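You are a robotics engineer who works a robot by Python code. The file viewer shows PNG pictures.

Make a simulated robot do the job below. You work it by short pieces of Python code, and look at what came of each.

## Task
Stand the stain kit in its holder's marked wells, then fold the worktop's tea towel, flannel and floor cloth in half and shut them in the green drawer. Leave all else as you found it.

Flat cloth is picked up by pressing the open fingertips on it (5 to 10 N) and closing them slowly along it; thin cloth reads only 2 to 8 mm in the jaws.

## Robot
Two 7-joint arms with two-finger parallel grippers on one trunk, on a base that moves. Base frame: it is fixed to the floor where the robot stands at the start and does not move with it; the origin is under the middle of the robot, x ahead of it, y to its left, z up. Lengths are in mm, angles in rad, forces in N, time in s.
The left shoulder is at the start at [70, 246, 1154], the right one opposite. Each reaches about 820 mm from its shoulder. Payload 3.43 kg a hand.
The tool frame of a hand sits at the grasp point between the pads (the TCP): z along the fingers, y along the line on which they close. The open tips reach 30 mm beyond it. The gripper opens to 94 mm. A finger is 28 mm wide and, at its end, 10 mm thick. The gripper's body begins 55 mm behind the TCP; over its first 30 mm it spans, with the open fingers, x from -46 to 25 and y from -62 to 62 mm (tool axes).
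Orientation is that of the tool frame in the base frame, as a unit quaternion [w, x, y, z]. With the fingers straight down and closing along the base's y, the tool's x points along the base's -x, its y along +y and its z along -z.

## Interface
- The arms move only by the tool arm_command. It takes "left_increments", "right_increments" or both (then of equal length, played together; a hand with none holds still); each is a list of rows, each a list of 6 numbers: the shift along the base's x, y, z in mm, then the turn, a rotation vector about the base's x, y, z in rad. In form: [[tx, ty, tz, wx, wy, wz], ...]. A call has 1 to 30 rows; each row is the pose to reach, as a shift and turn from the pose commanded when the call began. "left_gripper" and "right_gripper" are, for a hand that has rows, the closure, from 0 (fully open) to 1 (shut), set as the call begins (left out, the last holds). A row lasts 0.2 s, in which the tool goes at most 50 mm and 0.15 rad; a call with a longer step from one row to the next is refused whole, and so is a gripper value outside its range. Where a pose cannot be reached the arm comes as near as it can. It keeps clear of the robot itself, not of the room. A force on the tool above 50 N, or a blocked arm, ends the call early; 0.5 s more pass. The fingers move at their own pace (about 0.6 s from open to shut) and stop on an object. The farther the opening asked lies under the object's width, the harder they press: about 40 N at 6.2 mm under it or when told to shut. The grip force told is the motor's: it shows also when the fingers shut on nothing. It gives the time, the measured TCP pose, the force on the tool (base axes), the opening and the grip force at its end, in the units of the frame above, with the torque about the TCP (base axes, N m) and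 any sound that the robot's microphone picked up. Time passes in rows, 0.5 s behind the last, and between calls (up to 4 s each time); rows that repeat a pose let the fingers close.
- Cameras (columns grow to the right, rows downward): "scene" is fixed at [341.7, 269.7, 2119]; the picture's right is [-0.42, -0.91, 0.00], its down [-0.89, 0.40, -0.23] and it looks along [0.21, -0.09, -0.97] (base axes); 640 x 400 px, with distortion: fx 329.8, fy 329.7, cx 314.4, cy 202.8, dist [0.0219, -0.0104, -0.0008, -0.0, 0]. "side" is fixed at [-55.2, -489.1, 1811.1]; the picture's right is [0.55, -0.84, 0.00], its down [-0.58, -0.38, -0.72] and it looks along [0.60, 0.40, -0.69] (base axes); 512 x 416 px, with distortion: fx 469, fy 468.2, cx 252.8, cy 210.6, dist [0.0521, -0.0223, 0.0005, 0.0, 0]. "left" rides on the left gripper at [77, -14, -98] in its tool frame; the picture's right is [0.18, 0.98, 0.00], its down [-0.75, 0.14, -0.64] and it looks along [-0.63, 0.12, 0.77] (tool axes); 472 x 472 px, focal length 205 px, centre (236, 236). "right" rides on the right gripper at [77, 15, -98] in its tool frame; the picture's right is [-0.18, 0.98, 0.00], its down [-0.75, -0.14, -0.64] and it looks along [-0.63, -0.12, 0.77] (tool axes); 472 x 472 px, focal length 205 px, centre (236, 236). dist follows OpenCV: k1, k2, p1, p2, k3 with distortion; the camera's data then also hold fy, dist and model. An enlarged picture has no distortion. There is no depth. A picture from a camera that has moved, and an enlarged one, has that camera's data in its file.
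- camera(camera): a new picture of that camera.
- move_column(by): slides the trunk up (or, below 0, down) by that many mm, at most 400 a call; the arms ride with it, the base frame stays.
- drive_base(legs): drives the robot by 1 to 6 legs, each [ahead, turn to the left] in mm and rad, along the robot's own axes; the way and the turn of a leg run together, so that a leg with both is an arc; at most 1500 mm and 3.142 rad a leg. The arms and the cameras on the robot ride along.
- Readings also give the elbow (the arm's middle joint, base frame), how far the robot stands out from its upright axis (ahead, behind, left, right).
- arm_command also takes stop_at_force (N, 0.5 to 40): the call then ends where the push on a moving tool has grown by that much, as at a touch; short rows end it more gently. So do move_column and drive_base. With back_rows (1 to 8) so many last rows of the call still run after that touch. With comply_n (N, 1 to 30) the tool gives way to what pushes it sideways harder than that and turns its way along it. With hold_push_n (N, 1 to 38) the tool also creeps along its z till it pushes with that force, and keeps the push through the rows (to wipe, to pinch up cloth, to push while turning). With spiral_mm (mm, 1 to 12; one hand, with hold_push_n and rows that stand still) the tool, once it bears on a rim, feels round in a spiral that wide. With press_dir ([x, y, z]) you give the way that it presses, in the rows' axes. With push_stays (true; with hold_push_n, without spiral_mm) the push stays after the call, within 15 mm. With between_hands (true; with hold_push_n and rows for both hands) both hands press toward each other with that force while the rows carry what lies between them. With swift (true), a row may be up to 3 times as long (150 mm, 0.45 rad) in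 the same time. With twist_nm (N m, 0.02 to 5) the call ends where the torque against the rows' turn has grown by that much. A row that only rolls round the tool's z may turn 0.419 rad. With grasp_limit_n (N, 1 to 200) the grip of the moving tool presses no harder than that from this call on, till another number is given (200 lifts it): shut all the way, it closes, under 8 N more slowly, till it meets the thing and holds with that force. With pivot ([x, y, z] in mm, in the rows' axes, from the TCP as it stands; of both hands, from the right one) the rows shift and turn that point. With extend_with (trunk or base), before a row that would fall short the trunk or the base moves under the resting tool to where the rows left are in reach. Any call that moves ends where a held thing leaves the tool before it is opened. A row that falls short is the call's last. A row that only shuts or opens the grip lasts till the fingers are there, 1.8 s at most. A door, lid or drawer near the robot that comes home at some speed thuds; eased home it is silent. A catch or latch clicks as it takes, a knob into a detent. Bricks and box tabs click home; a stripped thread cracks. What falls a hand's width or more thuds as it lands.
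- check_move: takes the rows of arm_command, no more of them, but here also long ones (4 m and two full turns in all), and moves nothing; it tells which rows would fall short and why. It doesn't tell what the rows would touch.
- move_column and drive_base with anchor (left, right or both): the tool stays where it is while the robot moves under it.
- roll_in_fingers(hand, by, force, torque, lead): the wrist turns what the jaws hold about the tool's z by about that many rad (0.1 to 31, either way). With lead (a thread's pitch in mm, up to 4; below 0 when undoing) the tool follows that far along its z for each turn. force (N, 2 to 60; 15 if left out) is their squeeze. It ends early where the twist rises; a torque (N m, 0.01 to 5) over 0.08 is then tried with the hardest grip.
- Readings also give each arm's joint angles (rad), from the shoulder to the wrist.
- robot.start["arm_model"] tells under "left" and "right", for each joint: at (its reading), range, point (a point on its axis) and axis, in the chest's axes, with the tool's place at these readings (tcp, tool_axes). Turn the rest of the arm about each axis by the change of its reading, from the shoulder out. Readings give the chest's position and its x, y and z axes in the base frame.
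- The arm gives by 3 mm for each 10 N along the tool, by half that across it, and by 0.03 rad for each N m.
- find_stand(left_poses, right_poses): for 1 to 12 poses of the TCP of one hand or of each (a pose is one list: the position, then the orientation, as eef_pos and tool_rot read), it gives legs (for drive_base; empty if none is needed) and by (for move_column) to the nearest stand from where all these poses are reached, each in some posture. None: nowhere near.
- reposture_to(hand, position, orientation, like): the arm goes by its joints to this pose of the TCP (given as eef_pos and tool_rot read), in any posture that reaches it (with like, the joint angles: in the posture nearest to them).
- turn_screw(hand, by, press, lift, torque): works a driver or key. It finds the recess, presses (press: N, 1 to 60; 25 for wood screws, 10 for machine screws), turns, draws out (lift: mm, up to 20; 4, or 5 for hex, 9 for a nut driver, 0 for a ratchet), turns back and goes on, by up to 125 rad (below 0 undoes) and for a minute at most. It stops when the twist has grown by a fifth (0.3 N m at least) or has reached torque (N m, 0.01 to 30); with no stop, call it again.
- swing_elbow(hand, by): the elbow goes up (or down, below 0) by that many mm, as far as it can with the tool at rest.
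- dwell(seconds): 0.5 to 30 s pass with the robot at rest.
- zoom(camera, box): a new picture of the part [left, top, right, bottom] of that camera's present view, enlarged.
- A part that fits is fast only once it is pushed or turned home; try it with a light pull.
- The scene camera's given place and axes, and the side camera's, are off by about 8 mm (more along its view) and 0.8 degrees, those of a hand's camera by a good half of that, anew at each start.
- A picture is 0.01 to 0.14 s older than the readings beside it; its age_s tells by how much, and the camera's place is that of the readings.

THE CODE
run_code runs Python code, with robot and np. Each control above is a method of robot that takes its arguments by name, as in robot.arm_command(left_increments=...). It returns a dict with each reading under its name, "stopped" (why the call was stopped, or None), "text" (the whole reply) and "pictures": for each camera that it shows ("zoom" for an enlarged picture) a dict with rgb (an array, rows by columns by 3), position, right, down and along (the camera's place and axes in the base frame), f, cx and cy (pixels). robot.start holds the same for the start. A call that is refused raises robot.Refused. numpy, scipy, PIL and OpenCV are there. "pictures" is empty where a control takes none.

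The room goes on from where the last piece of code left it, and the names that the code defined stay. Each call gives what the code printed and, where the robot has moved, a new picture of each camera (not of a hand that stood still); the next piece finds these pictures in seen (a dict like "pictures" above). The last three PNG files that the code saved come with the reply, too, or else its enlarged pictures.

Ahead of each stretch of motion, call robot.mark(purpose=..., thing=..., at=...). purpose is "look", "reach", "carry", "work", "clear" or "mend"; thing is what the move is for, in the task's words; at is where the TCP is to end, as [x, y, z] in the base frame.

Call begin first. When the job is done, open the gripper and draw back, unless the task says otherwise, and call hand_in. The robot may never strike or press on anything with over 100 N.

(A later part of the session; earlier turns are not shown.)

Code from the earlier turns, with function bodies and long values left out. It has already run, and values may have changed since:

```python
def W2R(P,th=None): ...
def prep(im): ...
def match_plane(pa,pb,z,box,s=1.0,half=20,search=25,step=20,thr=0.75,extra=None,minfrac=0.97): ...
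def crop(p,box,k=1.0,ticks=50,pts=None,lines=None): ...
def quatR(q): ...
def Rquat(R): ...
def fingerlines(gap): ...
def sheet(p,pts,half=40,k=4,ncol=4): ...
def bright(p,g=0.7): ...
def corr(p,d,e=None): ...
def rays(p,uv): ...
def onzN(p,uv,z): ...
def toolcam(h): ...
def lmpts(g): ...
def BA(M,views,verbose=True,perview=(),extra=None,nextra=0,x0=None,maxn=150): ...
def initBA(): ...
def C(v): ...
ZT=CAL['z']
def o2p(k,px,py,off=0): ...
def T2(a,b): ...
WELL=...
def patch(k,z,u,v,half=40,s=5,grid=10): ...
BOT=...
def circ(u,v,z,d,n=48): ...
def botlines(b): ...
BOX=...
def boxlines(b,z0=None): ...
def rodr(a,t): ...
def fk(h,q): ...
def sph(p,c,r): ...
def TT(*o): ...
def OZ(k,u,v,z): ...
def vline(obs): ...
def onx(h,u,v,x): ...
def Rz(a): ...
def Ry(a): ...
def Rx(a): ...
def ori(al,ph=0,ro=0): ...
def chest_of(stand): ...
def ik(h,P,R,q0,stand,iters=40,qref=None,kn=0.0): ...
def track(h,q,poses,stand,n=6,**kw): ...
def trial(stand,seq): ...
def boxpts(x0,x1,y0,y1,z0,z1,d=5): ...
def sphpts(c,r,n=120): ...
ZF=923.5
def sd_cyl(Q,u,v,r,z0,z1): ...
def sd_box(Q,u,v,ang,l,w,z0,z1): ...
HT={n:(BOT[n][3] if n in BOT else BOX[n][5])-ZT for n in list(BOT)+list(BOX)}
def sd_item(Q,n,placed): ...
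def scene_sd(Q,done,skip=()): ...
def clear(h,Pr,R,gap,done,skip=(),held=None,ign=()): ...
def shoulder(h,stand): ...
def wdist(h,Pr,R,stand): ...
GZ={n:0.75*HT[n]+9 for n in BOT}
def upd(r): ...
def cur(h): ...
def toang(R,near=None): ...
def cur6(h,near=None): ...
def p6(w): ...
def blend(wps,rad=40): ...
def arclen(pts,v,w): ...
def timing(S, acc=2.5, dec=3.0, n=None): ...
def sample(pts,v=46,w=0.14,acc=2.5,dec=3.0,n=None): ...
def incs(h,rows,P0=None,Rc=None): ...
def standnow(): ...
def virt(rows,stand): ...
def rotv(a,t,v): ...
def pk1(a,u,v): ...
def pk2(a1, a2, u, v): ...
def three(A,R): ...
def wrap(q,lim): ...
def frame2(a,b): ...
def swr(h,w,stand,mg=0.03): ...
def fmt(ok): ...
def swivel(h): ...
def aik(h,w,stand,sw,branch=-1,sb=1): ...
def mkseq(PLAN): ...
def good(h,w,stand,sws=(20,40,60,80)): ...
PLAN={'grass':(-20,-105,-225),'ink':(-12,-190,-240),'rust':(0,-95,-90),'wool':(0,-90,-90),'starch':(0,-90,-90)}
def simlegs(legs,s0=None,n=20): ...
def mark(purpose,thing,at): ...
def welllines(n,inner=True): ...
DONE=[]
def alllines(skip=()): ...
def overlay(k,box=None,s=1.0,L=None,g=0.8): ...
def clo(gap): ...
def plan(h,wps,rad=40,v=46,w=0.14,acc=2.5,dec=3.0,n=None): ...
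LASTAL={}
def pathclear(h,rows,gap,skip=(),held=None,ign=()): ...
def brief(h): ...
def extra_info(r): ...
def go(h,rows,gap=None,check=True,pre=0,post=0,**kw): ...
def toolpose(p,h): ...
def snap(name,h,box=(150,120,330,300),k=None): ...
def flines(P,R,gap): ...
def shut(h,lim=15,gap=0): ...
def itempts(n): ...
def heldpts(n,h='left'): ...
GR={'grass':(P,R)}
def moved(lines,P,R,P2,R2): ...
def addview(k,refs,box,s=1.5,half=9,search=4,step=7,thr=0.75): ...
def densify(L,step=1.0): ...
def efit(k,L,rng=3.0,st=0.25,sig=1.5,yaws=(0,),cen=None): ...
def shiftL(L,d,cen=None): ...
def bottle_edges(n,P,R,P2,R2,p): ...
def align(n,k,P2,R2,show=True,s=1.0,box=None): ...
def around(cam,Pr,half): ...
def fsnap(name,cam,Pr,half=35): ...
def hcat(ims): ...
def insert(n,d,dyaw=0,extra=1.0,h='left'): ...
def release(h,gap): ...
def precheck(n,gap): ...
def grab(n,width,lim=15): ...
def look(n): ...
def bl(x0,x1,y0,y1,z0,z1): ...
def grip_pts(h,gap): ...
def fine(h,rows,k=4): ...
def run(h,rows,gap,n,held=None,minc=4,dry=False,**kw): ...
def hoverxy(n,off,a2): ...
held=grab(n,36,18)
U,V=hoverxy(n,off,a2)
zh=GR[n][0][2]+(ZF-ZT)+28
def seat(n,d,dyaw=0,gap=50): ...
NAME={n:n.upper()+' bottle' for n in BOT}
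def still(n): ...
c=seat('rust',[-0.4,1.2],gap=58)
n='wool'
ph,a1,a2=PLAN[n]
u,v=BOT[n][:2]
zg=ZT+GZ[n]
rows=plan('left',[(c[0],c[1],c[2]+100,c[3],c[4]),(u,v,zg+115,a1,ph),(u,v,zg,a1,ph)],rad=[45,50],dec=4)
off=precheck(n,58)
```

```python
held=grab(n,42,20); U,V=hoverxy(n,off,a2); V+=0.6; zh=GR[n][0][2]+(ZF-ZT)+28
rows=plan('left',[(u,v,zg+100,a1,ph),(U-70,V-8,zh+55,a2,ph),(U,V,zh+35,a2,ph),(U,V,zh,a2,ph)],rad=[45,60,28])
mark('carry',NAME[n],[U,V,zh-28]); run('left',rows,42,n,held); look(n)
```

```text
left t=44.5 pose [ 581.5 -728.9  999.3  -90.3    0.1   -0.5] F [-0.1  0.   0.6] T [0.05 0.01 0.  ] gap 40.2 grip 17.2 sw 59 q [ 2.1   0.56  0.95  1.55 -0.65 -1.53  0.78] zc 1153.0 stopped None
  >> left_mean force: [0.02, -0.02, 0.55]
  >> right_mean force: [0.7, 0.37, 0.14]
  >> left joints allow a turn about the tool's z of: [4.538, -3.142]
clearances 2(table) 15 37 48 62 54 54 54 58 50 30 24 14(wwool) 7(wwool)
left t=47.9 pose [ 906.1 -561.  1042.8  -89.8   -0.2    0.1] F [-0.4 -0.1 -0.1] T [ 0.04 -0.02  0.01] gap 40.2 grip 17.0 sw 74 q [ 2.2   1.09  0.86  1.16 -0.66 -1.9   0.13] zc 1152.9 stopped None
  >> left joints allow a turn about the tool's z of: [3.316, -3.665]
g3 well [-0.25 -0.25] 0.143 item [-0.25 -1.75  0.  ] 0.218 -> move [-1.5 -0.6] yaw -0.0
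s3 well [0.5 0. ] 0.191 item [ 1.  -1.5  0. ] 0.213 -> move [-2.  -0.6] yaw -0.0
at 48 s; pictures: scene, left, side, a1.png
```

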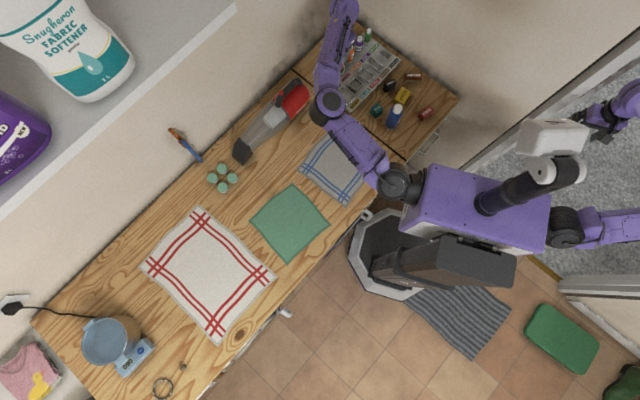

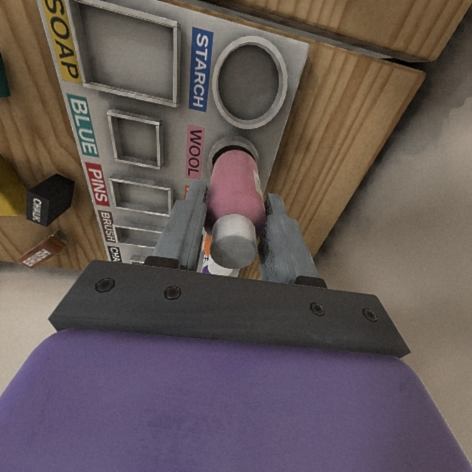

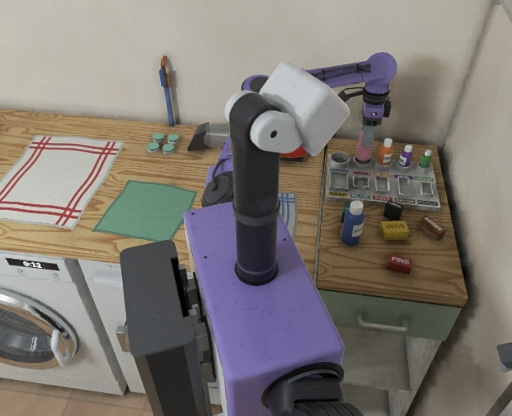

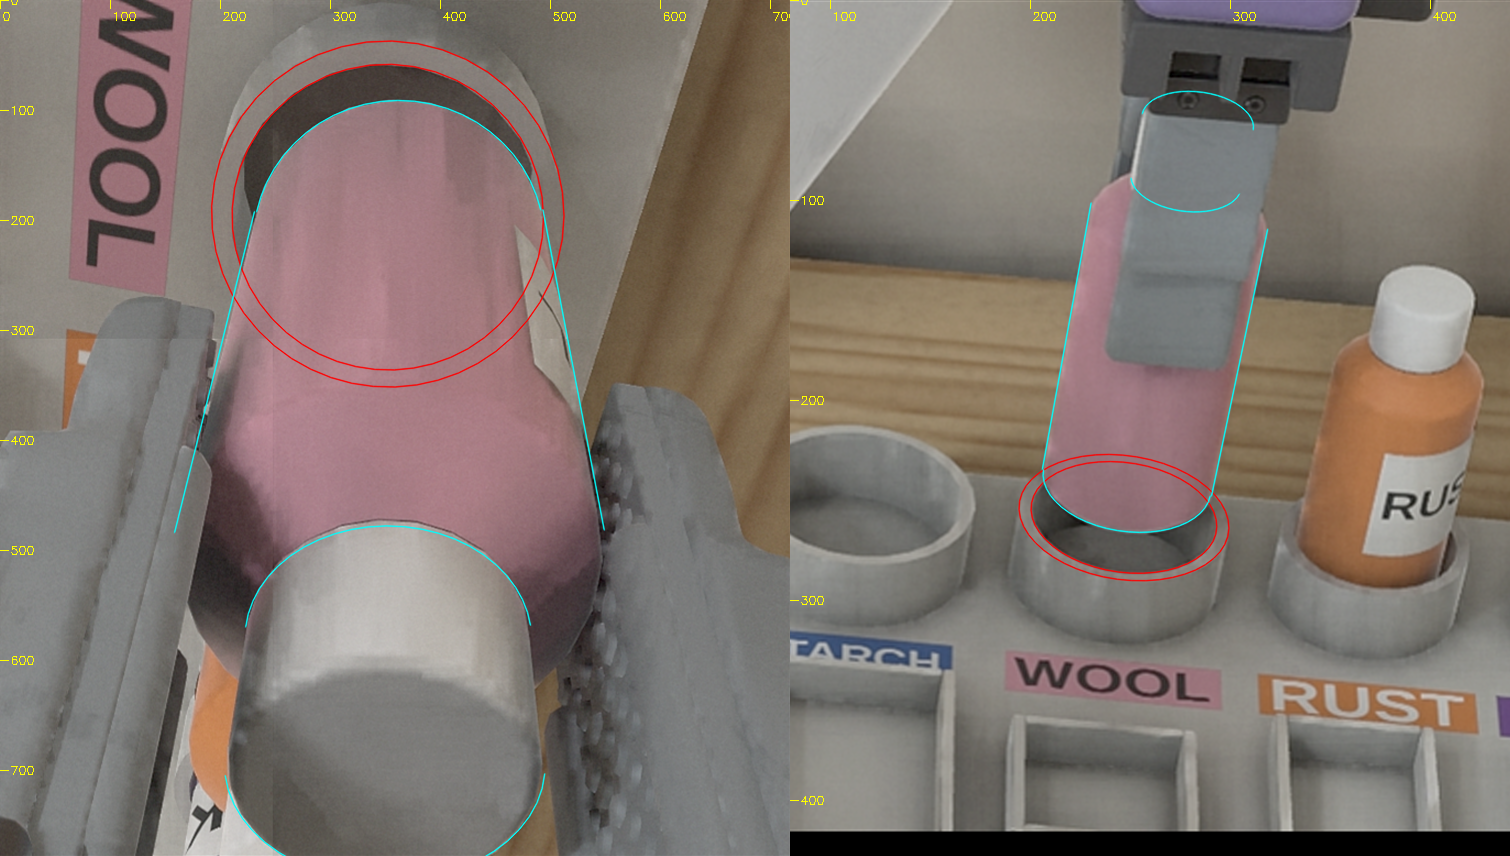

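```python
print('vacuum button',TT(('side0',820,334),('scene0',671/0.6,218/0.6)))
assert still('starch')
c=seat('wool',[-1.6,-0.6],gap=64)
n='starch'; ph,a1,a2=PLAN[n]; u,v=BOT[n][:2]; zg=ZT+GZ[n]
rows=plan('left',[(c[0],c[1],c[2]+100,c[3],c[4]),(u,v,zg+110,a1,ph),(u,v,zg,a1,ph)],rad=[45,45],dec=4)
mark('reach',NAME[n],rows[-1]); run('left',rows,64,n); off=precheck(n,64)
```

```text
vacuum button (array([ 941.78, -289.17, 1061.77]), [0.9, 0.9])
starch now [0.25 0.5  0.  ] 0.339
left t=49.6 pose [ 903.8 -561.2 1015.5  -89.8   -0.1    0.4] F [ 0.9 -0.4  2.7] T [0.05 0.01 0.02] gap 40.0 grip 19.5 sw 73 q [ 2.17  1.11  0.84  1.19 -0.7  -1.81  0.11] zc 1152.9 stopped None
  >> left joints allow a turn about the tool's z of: [3.142, -3.665]
above seat by 0.5
left t=50.1 pose [ 903.9 -561.2 1014.2  -89.8   -0.1    0.4] F [-0.  -0.3  1. ] T [0.04 0.02 0.02] gap 64.0 grip 0.1 sw 73 q [ 2.17  1.11  0.84  1.2  -0.71 -1.81  0.11] zc 1152.8 stopped None
clearances 9(wool) 9(wool) 16 35 53 67 90 62 57 38 17 8(starch) 8(starch) 8(starch)
left t=53.3 pose [ 605.7 -534.7 1009.7  -90.3   -0.2   -0.1] F [ 0.3 -0.3  0.8] T [0.02 0.07 0.02] gap 64.0 grip 0.0 sw 78 q [ 2.47  1.26  0.77  2.27 -0.78 -1.78  1.  ] zc 1153.8 stopped None
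  >> left joints allow a turn about the tool's z of: [4.014, -2.443]
item shift [-0.75  0.25  0.  ] score 0.296 offset in tool x,y [ 0.8 -0.6]
at 53 s; pictures: scene, left, side, a1.png
```

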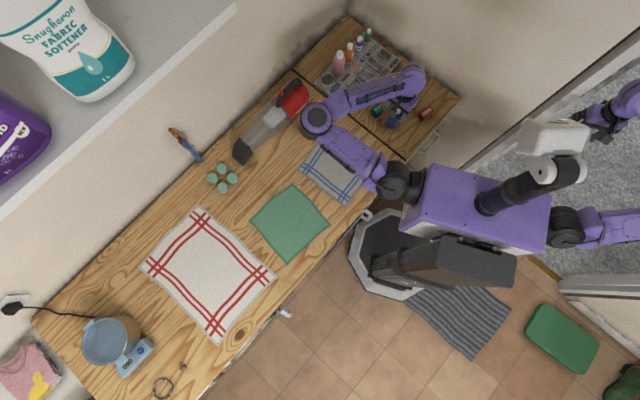

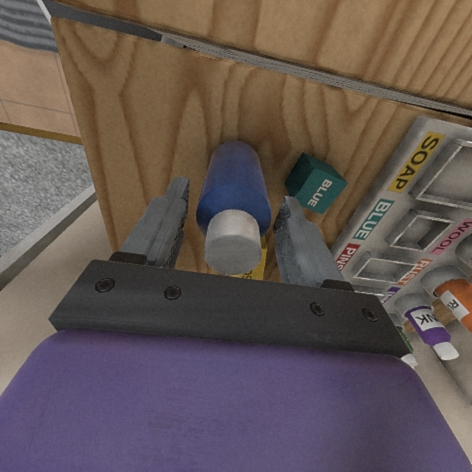

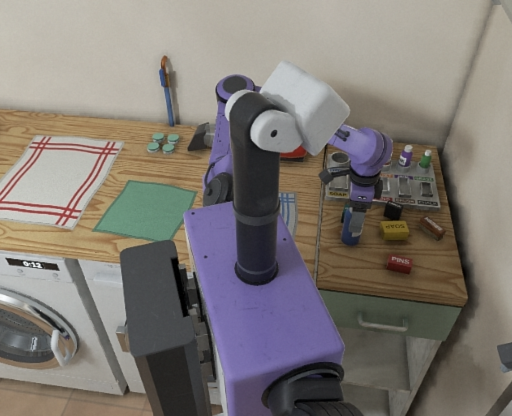

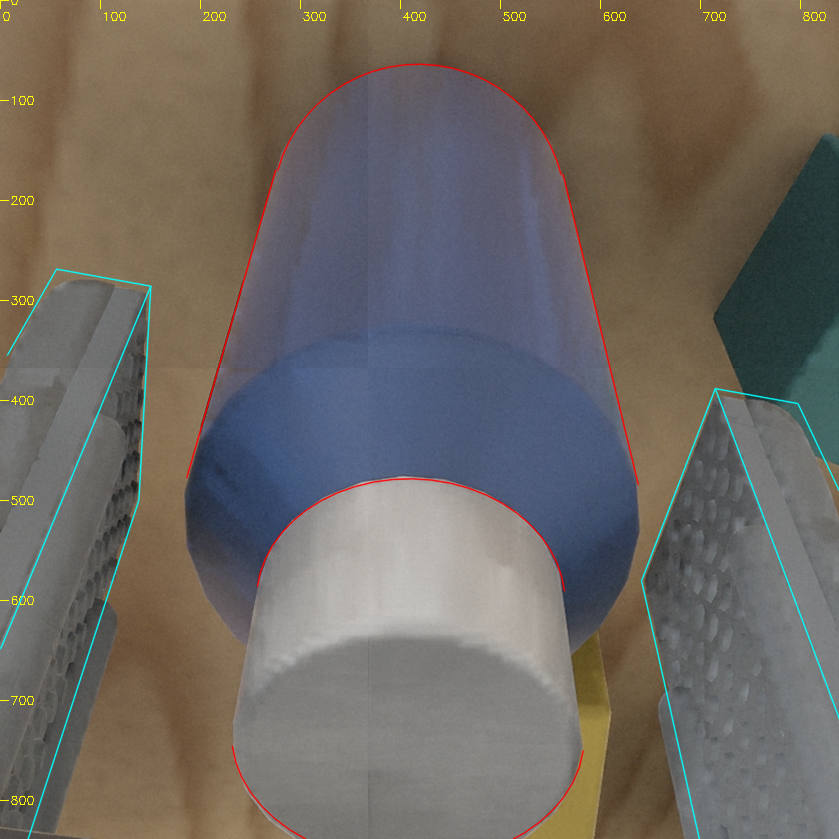

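```python
held=grab(n,48,22); U,V=hoverxy(n,off,a2); zh=GR[n][0][2]+(ZF-ZT)+28
rows=plan('left',[(u,v,zg+85,a1,ph),(U,V,zh+45,a2,ph),(U,V,zh,a2,ph)],rad=[38,38])
mark('carry',NAME[n],[U,V,zh-28]); run('left',rows,48,n,held); look(n)
```

```text
left t=54.6 pose [ 605.7 -534.8 1010.2  -90.2   -0.2   -0.1] F [ 0.1 -0.1  0.9] T [0.04 0.05 0.01] gap 46.0 grip 18.9 sw 78 q [ 2.48  1.26  0.77  2.26 -0.78 -1.78  1.  ] zc 1153.8 stopped None
  >> left_mean force: [0.26, -0.17, 1.04]
  >> right_mean force: [0.55, -0.54, -0.42]
  >> left joints allow a turn about the tool's z of: [4.014, -2.443]
clearances 2(table) 15 27 39 46 46 56 51 26 20 14(wstarch) 7(wstarch)
left t=57.6 pose [ 905.7 -497.6 1053.8  -90.2    0.2    0.1] F [ 0.  -0.4 -1.4] T [0.05 0.03 0.  ] gap 45.8 grip 19.5 sw 84 q [ 2.44  1.31  0.76  1.35 -0.72 -2.02  0.19] zc 1154.1 stopped None
  >> left joints allow a turn about the tool's z of: [3.316, -3.84]
g3 well [-0.25 -0.25] 0.108 item [-0.25  0.    0.  ] 0.186 -> move [-0.4  0.8] yaw -0.0
s3 well [ 1.   -0.25] 0.158 item [1. 0. 0.] 0.176 -> move [-0.4  0.8] yaw -0.0
at 58 s; pictures: scene, left, side, a1.png
```

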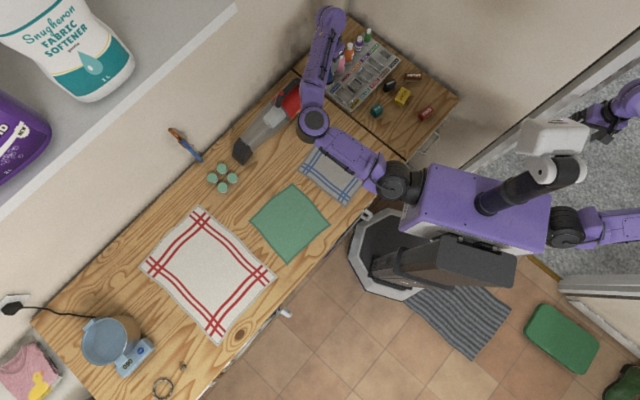

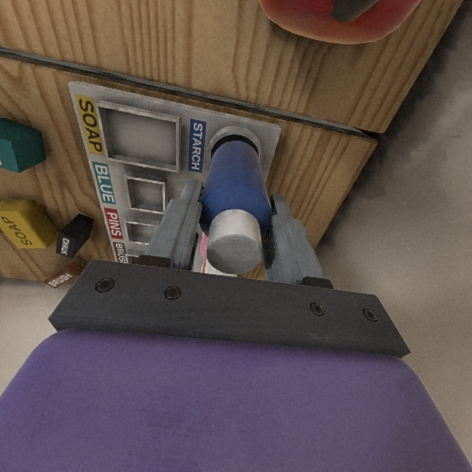

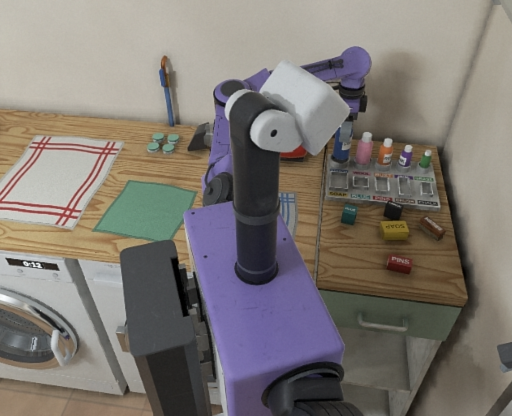

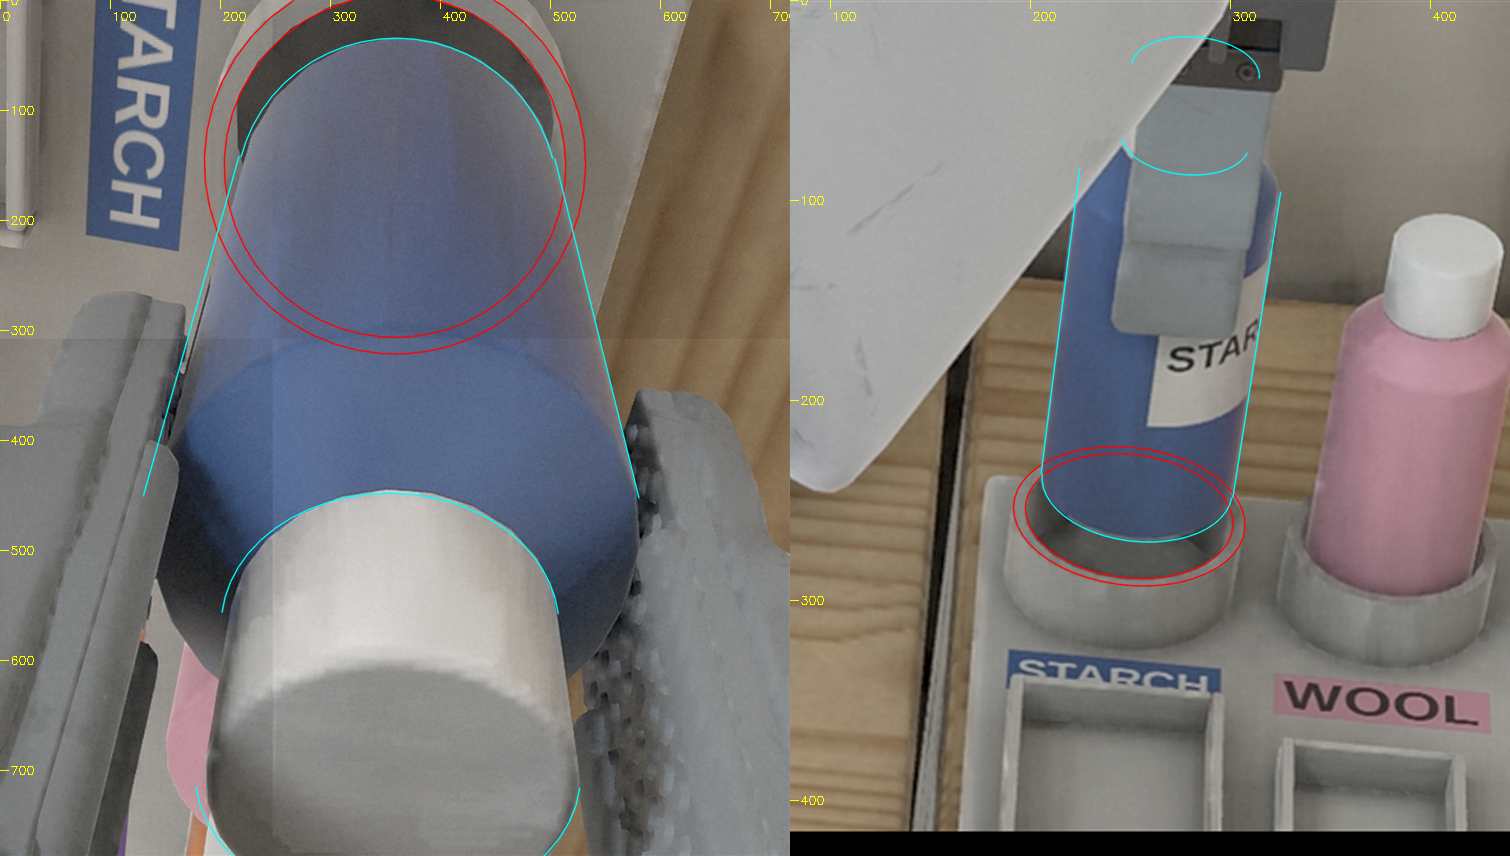

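```python
BPLAN={'blue':(-101.2,-90,34),'pins':(-98.9,-180,27.5),'soap':(-169.4,-90,63.5),'chalk':(-112.1,-180,20),'brush':(-138.7,-180,22)}
BZ={'pins':45.5,'brush':46,'chalk':53,'soap':45.5,'blue':49}
done=DONE+['starch']
for m,(a1_,a2_,w_) in BPLAN.items():
    pk=[*BOX[m][:2],ZT+BZ[m],a1_]; pl=[*WELL[m][:2],ZF+BZ[m],a2_]
    print(m,clear('left',np.array(pk[:3]),ori(a1_),w_+16,done,[m],ign=['table']),clear('left',np.array(pl[:3]),ori(a2_),w_+16,done,[m],ign=['plate']+['w'+k for k in BOX]),fmt(swr('left',pk,standnow())),fmt(swr('left',pl,standnow())))
    done.append(m)
assert still('blue')
c=seat('starch',[-0.4,0.8],gap=62)
n='blue'; a1,a2,wd=BPLAN[n]; u,v=BOX[n][:2]; zg=ZT+BZ[n]
rows=plan('left',[(c[0],c[1],c[2]+85,c[3],0),(c[0]-70,c[1]-8,c[2]+85,c[3]-3,0),(u,v,zg+95,a1,0),(u,v,zg,a1,0)],rad=[30,40,45],dec=4)
mark('reach',NAME[n],rows[-1]); run('left',rows,62,n); off=precheck(n,62)
```

```text
blue (31.0, 'plate') (30.5, 'wool') -30..90 -30..100
pins (53.2, 'soap') (7.7, 'blue') -10..120 -30..120
soap (26.2, 'brush') (15.8, 'starch') -20..120 -30..50,80..90
chalk (9.9, 'plate') (33.6, 'wall') -30..120 -30..130
brush (27.5, 'wall') (16.0, 'chalk') -30..130 -30..130
blue now [0.25 0.5  0.  ] 0.244
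left t=59.3 pose [ 905.3 -496.3 1026.4  -90.3    0.3    0.2] F [ 1.  -0.3  2.3] T [0.01 0.03 0.  ] gap 45.8 grip 19.1 sw 83 q [ 2.4   1.34  0.74  1.38 -0.77 -1.94  0.15] zc 1154.2 stopped None
  >> left joints allow a turn about the tool's z of: [3.142, -4.014]
above seat by 0.6
left t=59.9 pose [ 905.6 -496.3 1024.9  -89.7    0.1    0.2] F [ 0.4 -0.1  1. ] T [-0.03  0.06  0.  ] gap 61.9 grip 0.1 sw 83 q [ 2.4   1.34  0.74  1.38 -0.78 -1.93  0.16] zc 1154.0 stopped None
clearances 6(starch) 6(starch) 13(starch) 27 31 52 87 68 33 14(blue) 14(blue) 14(blue)
left t=62.6 pose [ 677.4 -528.6  956.6 -101.8    0.1   -0.2] F [-0.  -0.1  0.6] T [ 0.02 -0.01  0.02] gap 61.9 grip 0.1 sw 82 q [ 2.38  1.4   0.7   2.14 -0.97 -1.73  0.56] zc 1153.7 stopped None
  >> left joints allow a turn about the tool's z of: [3.491, -4.189]
item shift [-0.75  0.25 -1.  ] score 0.210 offset in tool x,y [-0.4 -0.1]
at 63 s; pictures: scene, left, side, a1.png
```

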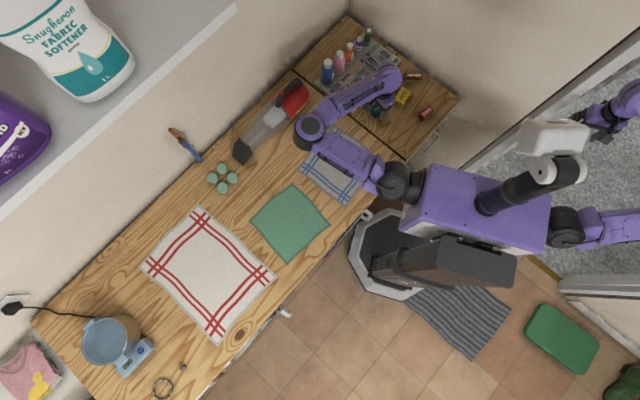

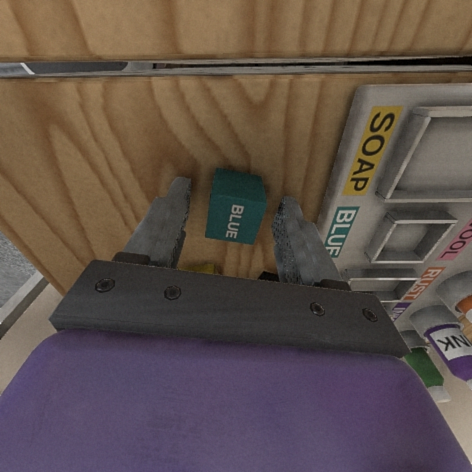

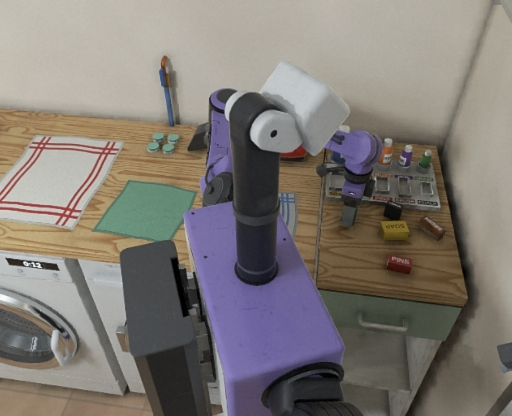

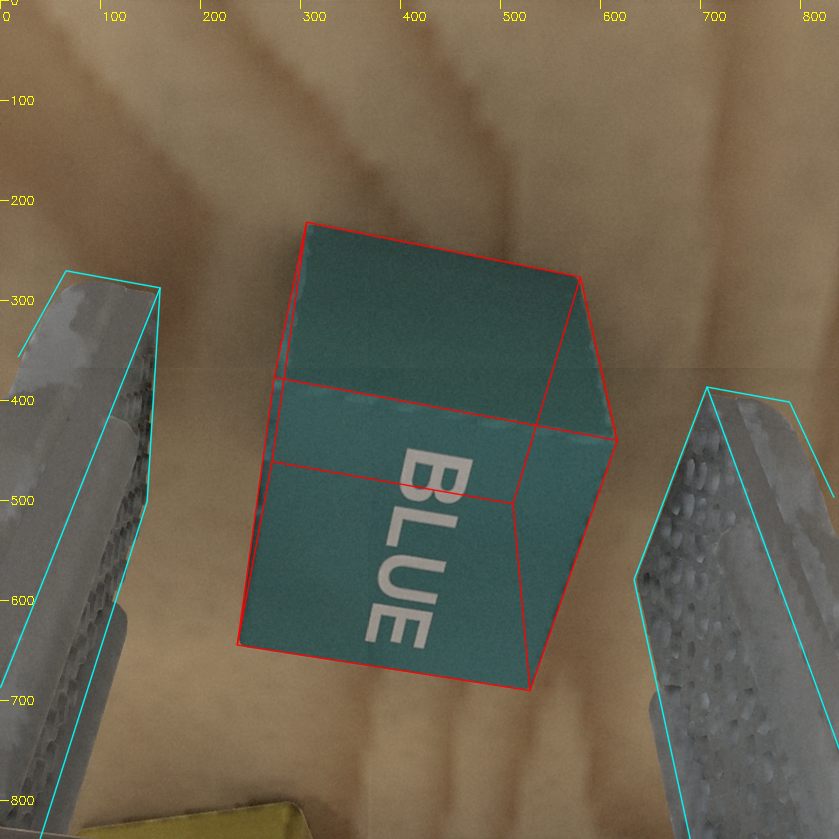

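```python
def carrybox(n,off,lift=60,lim=12):
    a1,a2,wd=BPLAN[n]; u,v=BOX[n][:2]; zg=ZT+BZ[n]
    held=grab(n,wd,lim); U,V=hoverxy(n,off,a2); zh=GR[n][0][2]+(ZF-ZT)+19
    rows=plan('left',[(u,v,zg+lift,a1,0),(U,V,max(zh+25,zg+lift-5),a2,0),(U,V,zh,a2,0)],rad=[30,24],v=40)
    mark('carry',NAME[n],[U,V,zh-19]); run('left',rows,wd,n,held); return look(n)
carrybox('blue',off)
```

```text
left t=65.1 pose [ 677.3 -528.4  956.6 -101.8    0.1   -0.2] F [ 0.5 -0.2  0.3] T [0.   0.08 0.  ] gap 33.0 grip 9.9 sw 82 q [ 2.38  1.4   0.69  2.14 -0.97 -1.73  0.56] zc 1153.7 stopped None
  >> left_mean force: [-0.02, -0.23, 0.6]
  >> right_mean force: [0.11, 0.07, -0.05]
  >> left joints allow a turn about the tool's z of: [3.491, -4.189]
clearances 2(table) 13(table) 37 38 31 28 12(wblue) 6(wblue)
left t=67.0 pose [ 811.4 -557.4  991.3  -89.7    0.    -0.3] F [ 0.4 -0.5  0.1] T [0.03 0.09 0.01] gap 33.0 grip 10.3 sw 77 q [ 2.32  1.25  0.75  1.63 -0.81 -1.76  0.38] zc 1153.0 stopped None
  >> left joints allow a turn about the tool's z of: [3.491, -4.014]
g3 well [0. 0.] 0.131 item [-1.5   0.75 -1.  ] 0.169 -> move [ 0.6 -1.1] yaw 0.2
s3 well [1.75 0.75] 0.186 item [ 0.75  0.25 -1.  ] 0.156 -> move [0.1 0.1] yaw 0.2
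at 67 s; pictures: scene, left, side, a1.png
```

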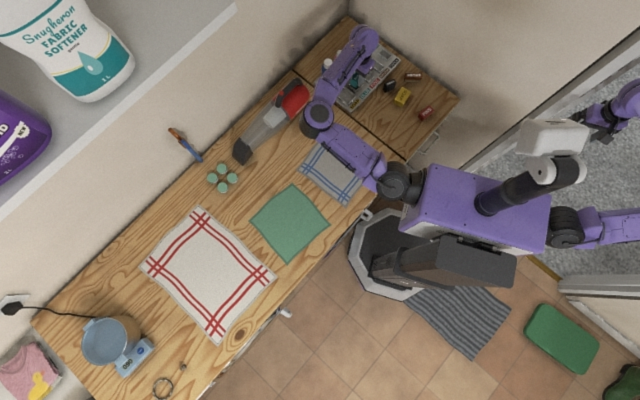

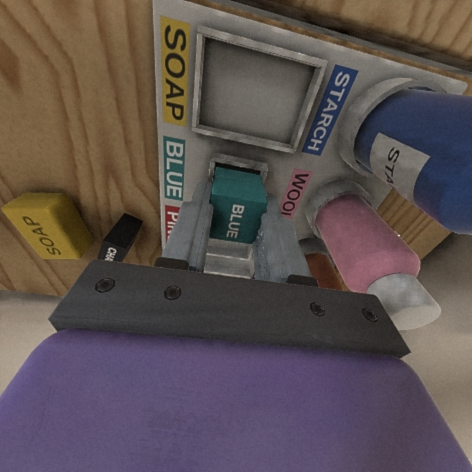

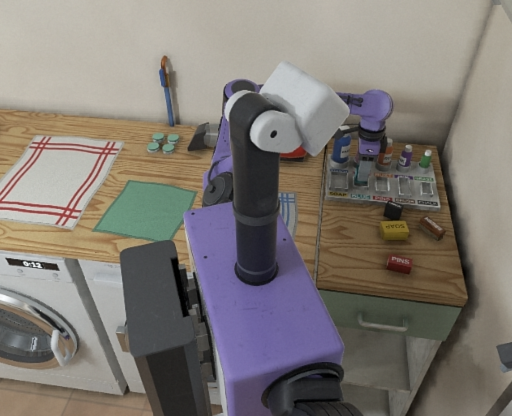

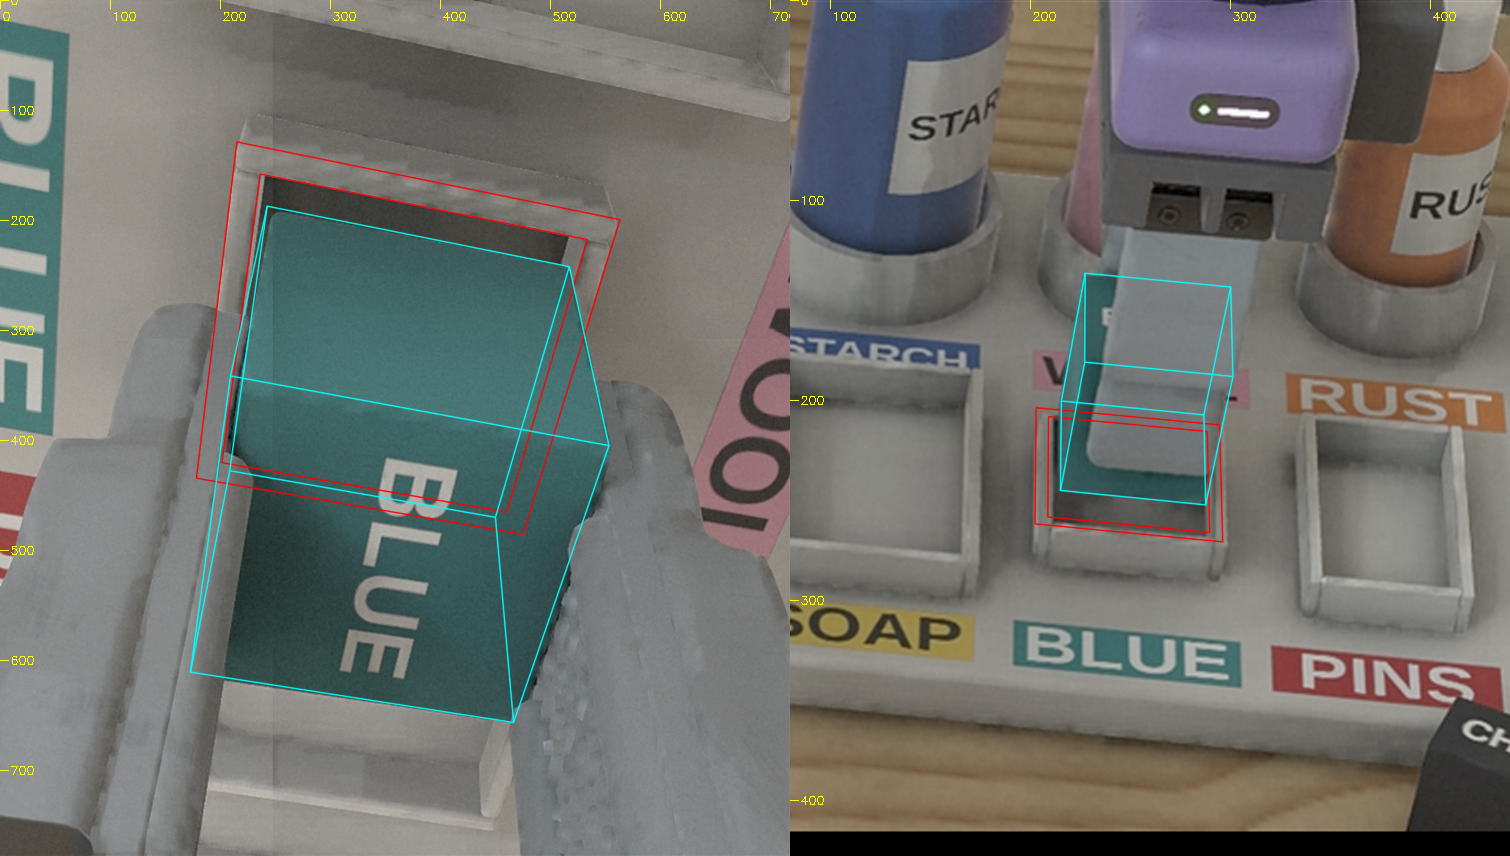

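```python
def reachbox(n,c,gap,up=62,down=75):
    a1,a2,wd=BPLAN[n]; u,v=BOX[n][:2]; zg=ZT+BZ[n]
    rows=plan('left',[(c[0],c[1],c[2]+up,c[3],0),(u,v,zg+down,a1,0),(u,v,zg,a1,0)],rad=[30,35],dec=4)
    mark('reach',NAME[n],rows[-1]); run('left',rows,gap,n); return precheck(n,gap)
assert still('pins')
c=seat('blue',[0.3,-0.4],gap=48)
n='pins'; off=reachbox(n,c,48)
```

```text
pins now [-0.25  0.25  0.  ] 0.244
left t=68.2 pose [ 812.  -558.5  972.4  -89.7    0.1   -0.2] F [ 0.7 -0.3  2.1] T [0.   0.01 0.01] gap 33.0 grip 10.4 sw 75 q [ 2.28  1.25  0.74  1.63 -0.85 -1.69  0.35] zc 1153.1 stopped None
  >> left joints allow a turn about the tool's z of: [3.316, -4.014]
above seat by 0.3
left t=68.8 pose [ 811.5 -557.5  971.   -89.7    0.1   -0.2] F [0.5 0.1 0.9] T [-0.01  0.06  0.  ] gap 48.0 grip 0.1 sw 75 q [ 2.28  1.25  0.73  1.64 -0.85 -1.69  0.35] zc 1153.0 stopped None
clearances 6(blue) 6(blue) 19 40 44 48 49 63 62 36 13(pins) 10(pins) 10(pins)
left t=71.8 pose [ 528.6 -650.6  954.1  -99.    -0.2    0.1] F [ 0.  -0.2  0.4] T [0.01 0.04 0.02] gap 48.0 grip 0.0 sw 60 q [ 2.15  0.69  0.89  1.96 -0.85 -1.38  0.85] zc 1152.5 stopped None
  >> left joints allow a turn about the tool's z of: [4.189, -3.316]
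item shift [-0.5  0.   0. ] score 0.198 offset in tool x,y [ 0.7 -0.4]
at 72 s; pictures: scene, left, side, a1.png
```

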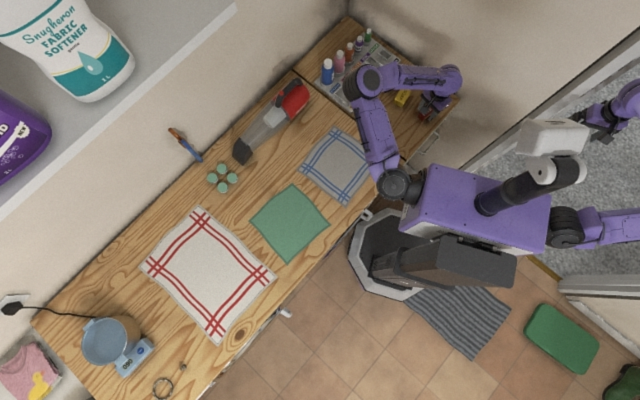

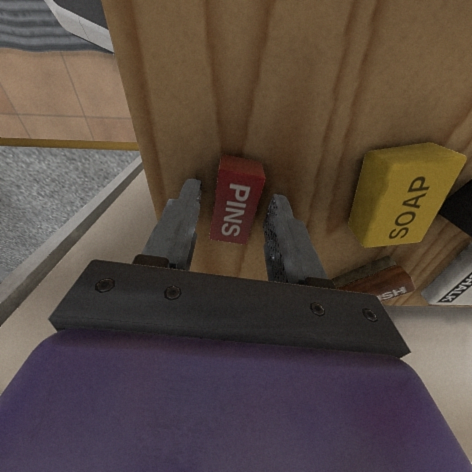

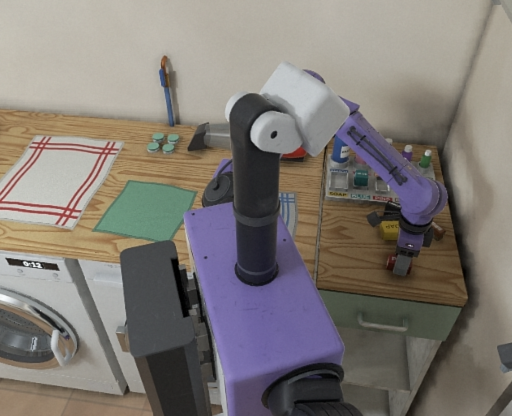

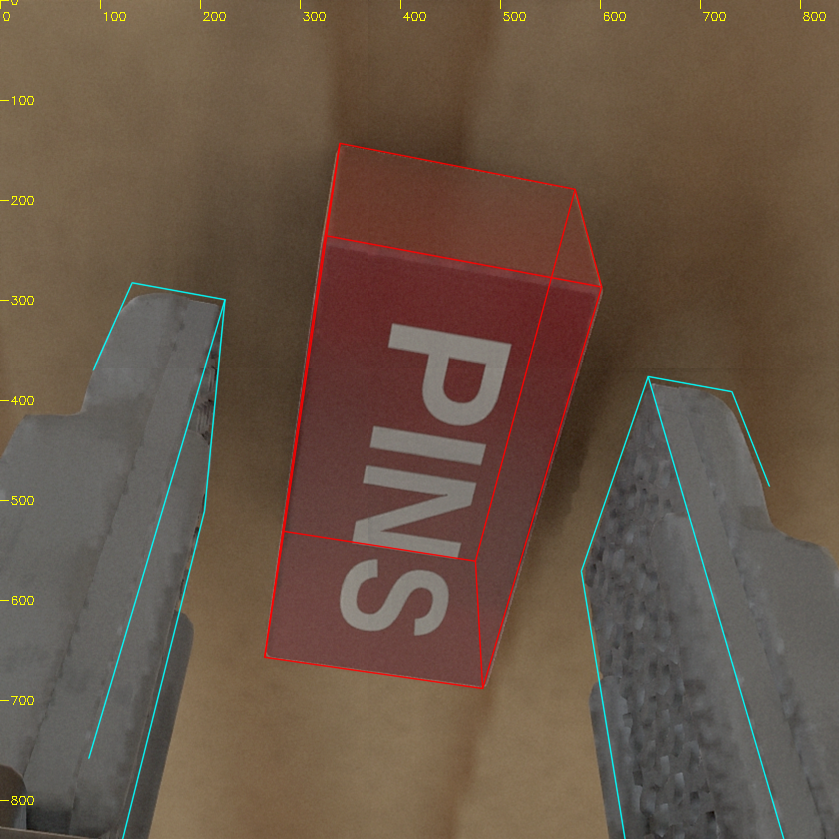

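```python
carrybox('pins',off,lift=78)
```

```text
left t=73.5 pose [ 529.  -651.   953.5  -99.    -0.2    0.1] F [0.1 0.2 0.6] T [-0.03  0.01  0.02] gap 27.5 grip 7.0 sw 60 q [ 2.15  0.69  0.89  1.96 -0.85 -1.38  0.84] zc 1152.5 stopped None
  >> left_mean force: [0.23, -0.04, 0.55]
  >> right_mean force: [0.21, 0.43, -0.23]
  >> left joints allow a turn about the tool's z of: [4.189, -3.316]
clearances 1(table) 13(table) 38 61 49 47 47 33 30 29 29 29 33 27 12(wpins) 6(wpins)
left t=77.1 pose [ 809.3 -616.9  987.9 -179.9    0.     0.2] F [ 0.3 -0.1  0.5] T [-0.01  0.06  0.  ] gap 27.5 grip 6.8 sw 79 q [ 1.96  1.1   1.12  1.44 -0.83 -1.8  -1.16] zc 1153.5 stopped None
  >> left joints allow a turn about the tool's z of: [1.92, -5.236]
g3 well [-1.   -2.25] 0.142 item [-0.25 -0.25  0.  ] 0.182 -> move [ 0.1 -3.6] yaw -0.3
s3 well [ 1. -3.] 0.188 item [ 1.25 -1.5  -1.  ] 0.200 -> move [ 0.6 -3.1] yaw 0.7
at 77 s; pictures: scene, left, side, a1.png
```

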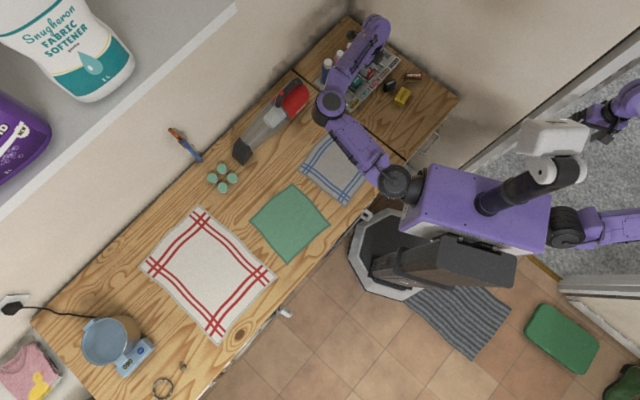

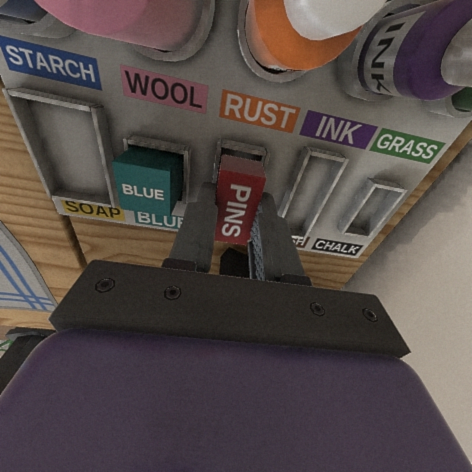

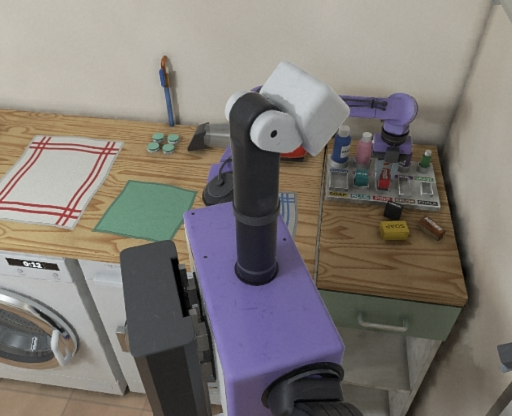

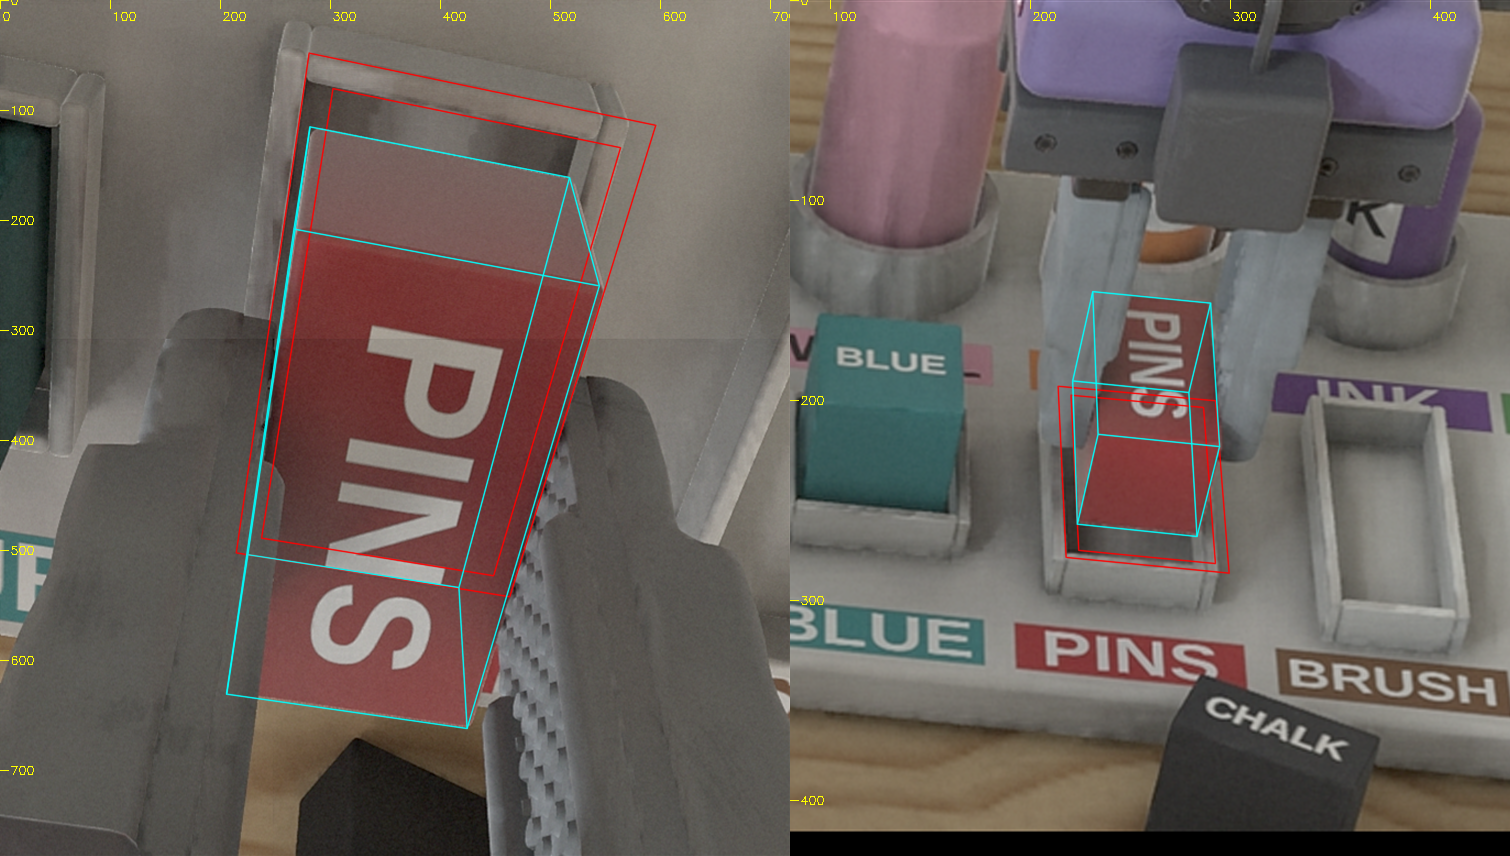

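```python
_efit=efit
def efit(k,L,rng=None,**kw):
    return _efit(k,L,rng=1.5 if rng is None and len(L)==2 else (rng or 3.0),**kw)
look('pins')
```

```text
g3 well [-1.   0.5] 0.134 item [-0.25 -0.25  0.  ] 0.181 -> move [ 0.1 -0.9] yaw -0.3
s3 well [ 0.75 -0.25] 0.153 item [ 1.25 -1.5  -1.  ] 0.201 -> move [ 0.4 -0.4] yaw 0.7
at 77 s; pictures: a1.png
```

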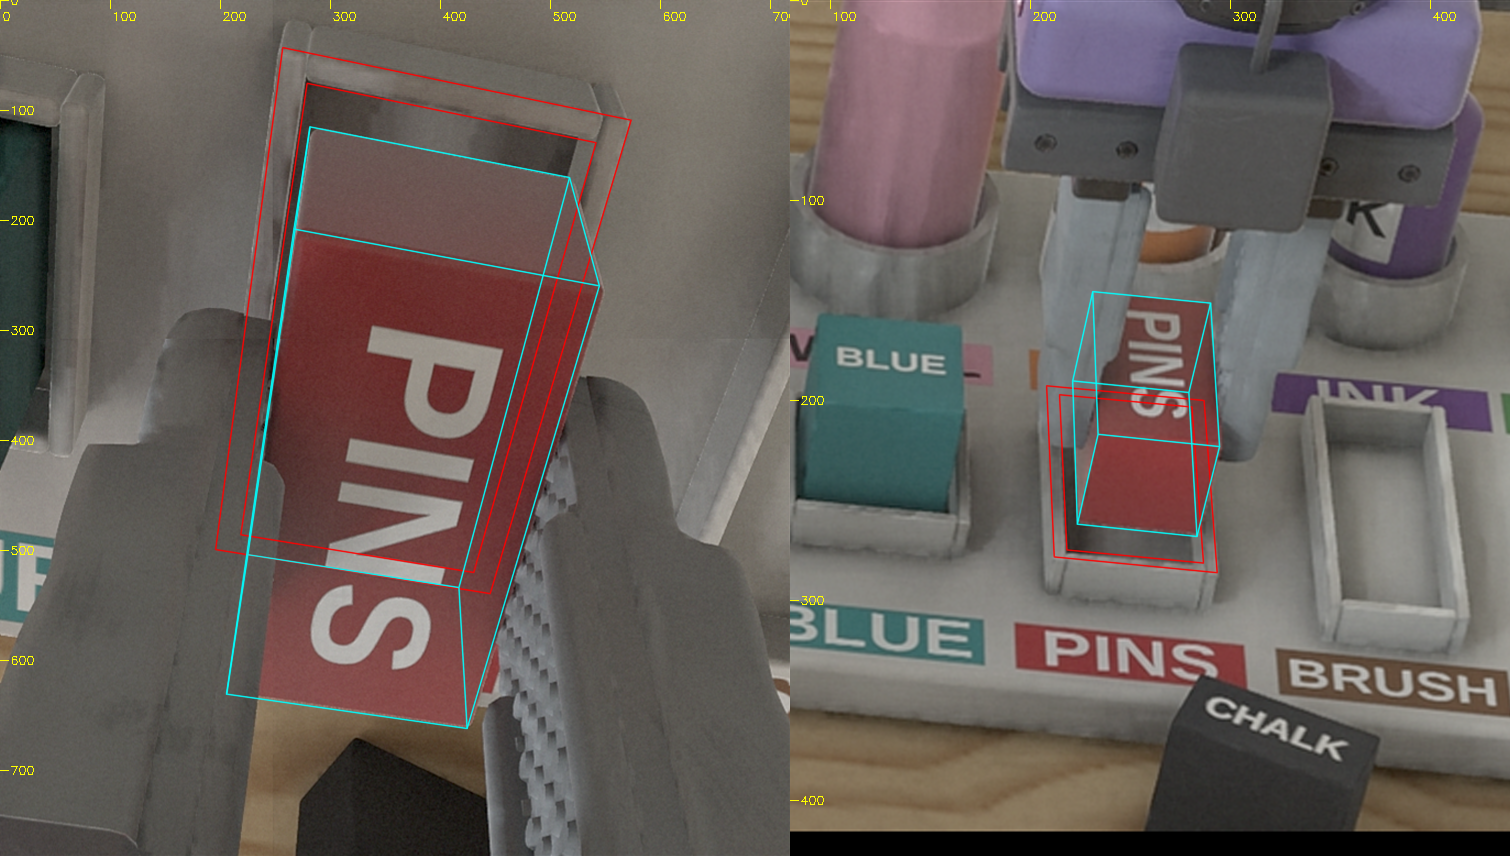

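```python
assert still('chalk')
c=seat('pins',[0.2,-0.6],gap=39)
n='chalk'; off=reachbox(n,c,39,up=58,down=68)
```

```text
chalk now [-0.25  0.    0.  ] 0.218
left t=78.5 pose [ 809.8 -617.4  969.5 -179.7    0.     0.2] F [0.2 0.5 2.4] T [ 0.03 -0.06  0.02] gap 27.5 grip 7.2 sw 78 q [ 1.92  1.1   1.11  1.44 -0.86 -1.74 -1.18] zc 1153.6 stopped None
  >> left joints allow a turn about the tool's z of: [1.92, -5.411]
above seat by 0.5
left t=79.1 pose [ 809.9 -617.6  968.  -179.9    0.     0.2] F [-0.   0.2  0.5] T [-0.02  0.    0.  ] gap 39.5 grip 0.1 sw 77 q [ 1.92  1.1   1.11  1.44 -0.86 -1.74 -1.18] zc 1153.5 stopped None
clearances 4(wpins) 5(pins) 20 34 38 44 46 45 44 40 27 9(chalk) 9(chalk) 9(plate)
left t=82.3 pose [ 708.1 -643.4  961.2 -112.3   -0.    -0.3] F [0.1 0.3 0.5] T [-0.05  0.02  0.  ] gap 39.5 grip 0.0 sw 70 q [ 2.07  0.98  0.92  1.67 -0.84 -1.59  0.21] zc 1153.4 stopped None
  >> left joints allow a turn about the tool's z of: [3.316, -4.014]
item shift [-0.75 -0.25  0.  ] score 0.246 offset in tool x,y [-0.9 -0.7]
at 82 s; pictures: scene, left, side, a1.png
```

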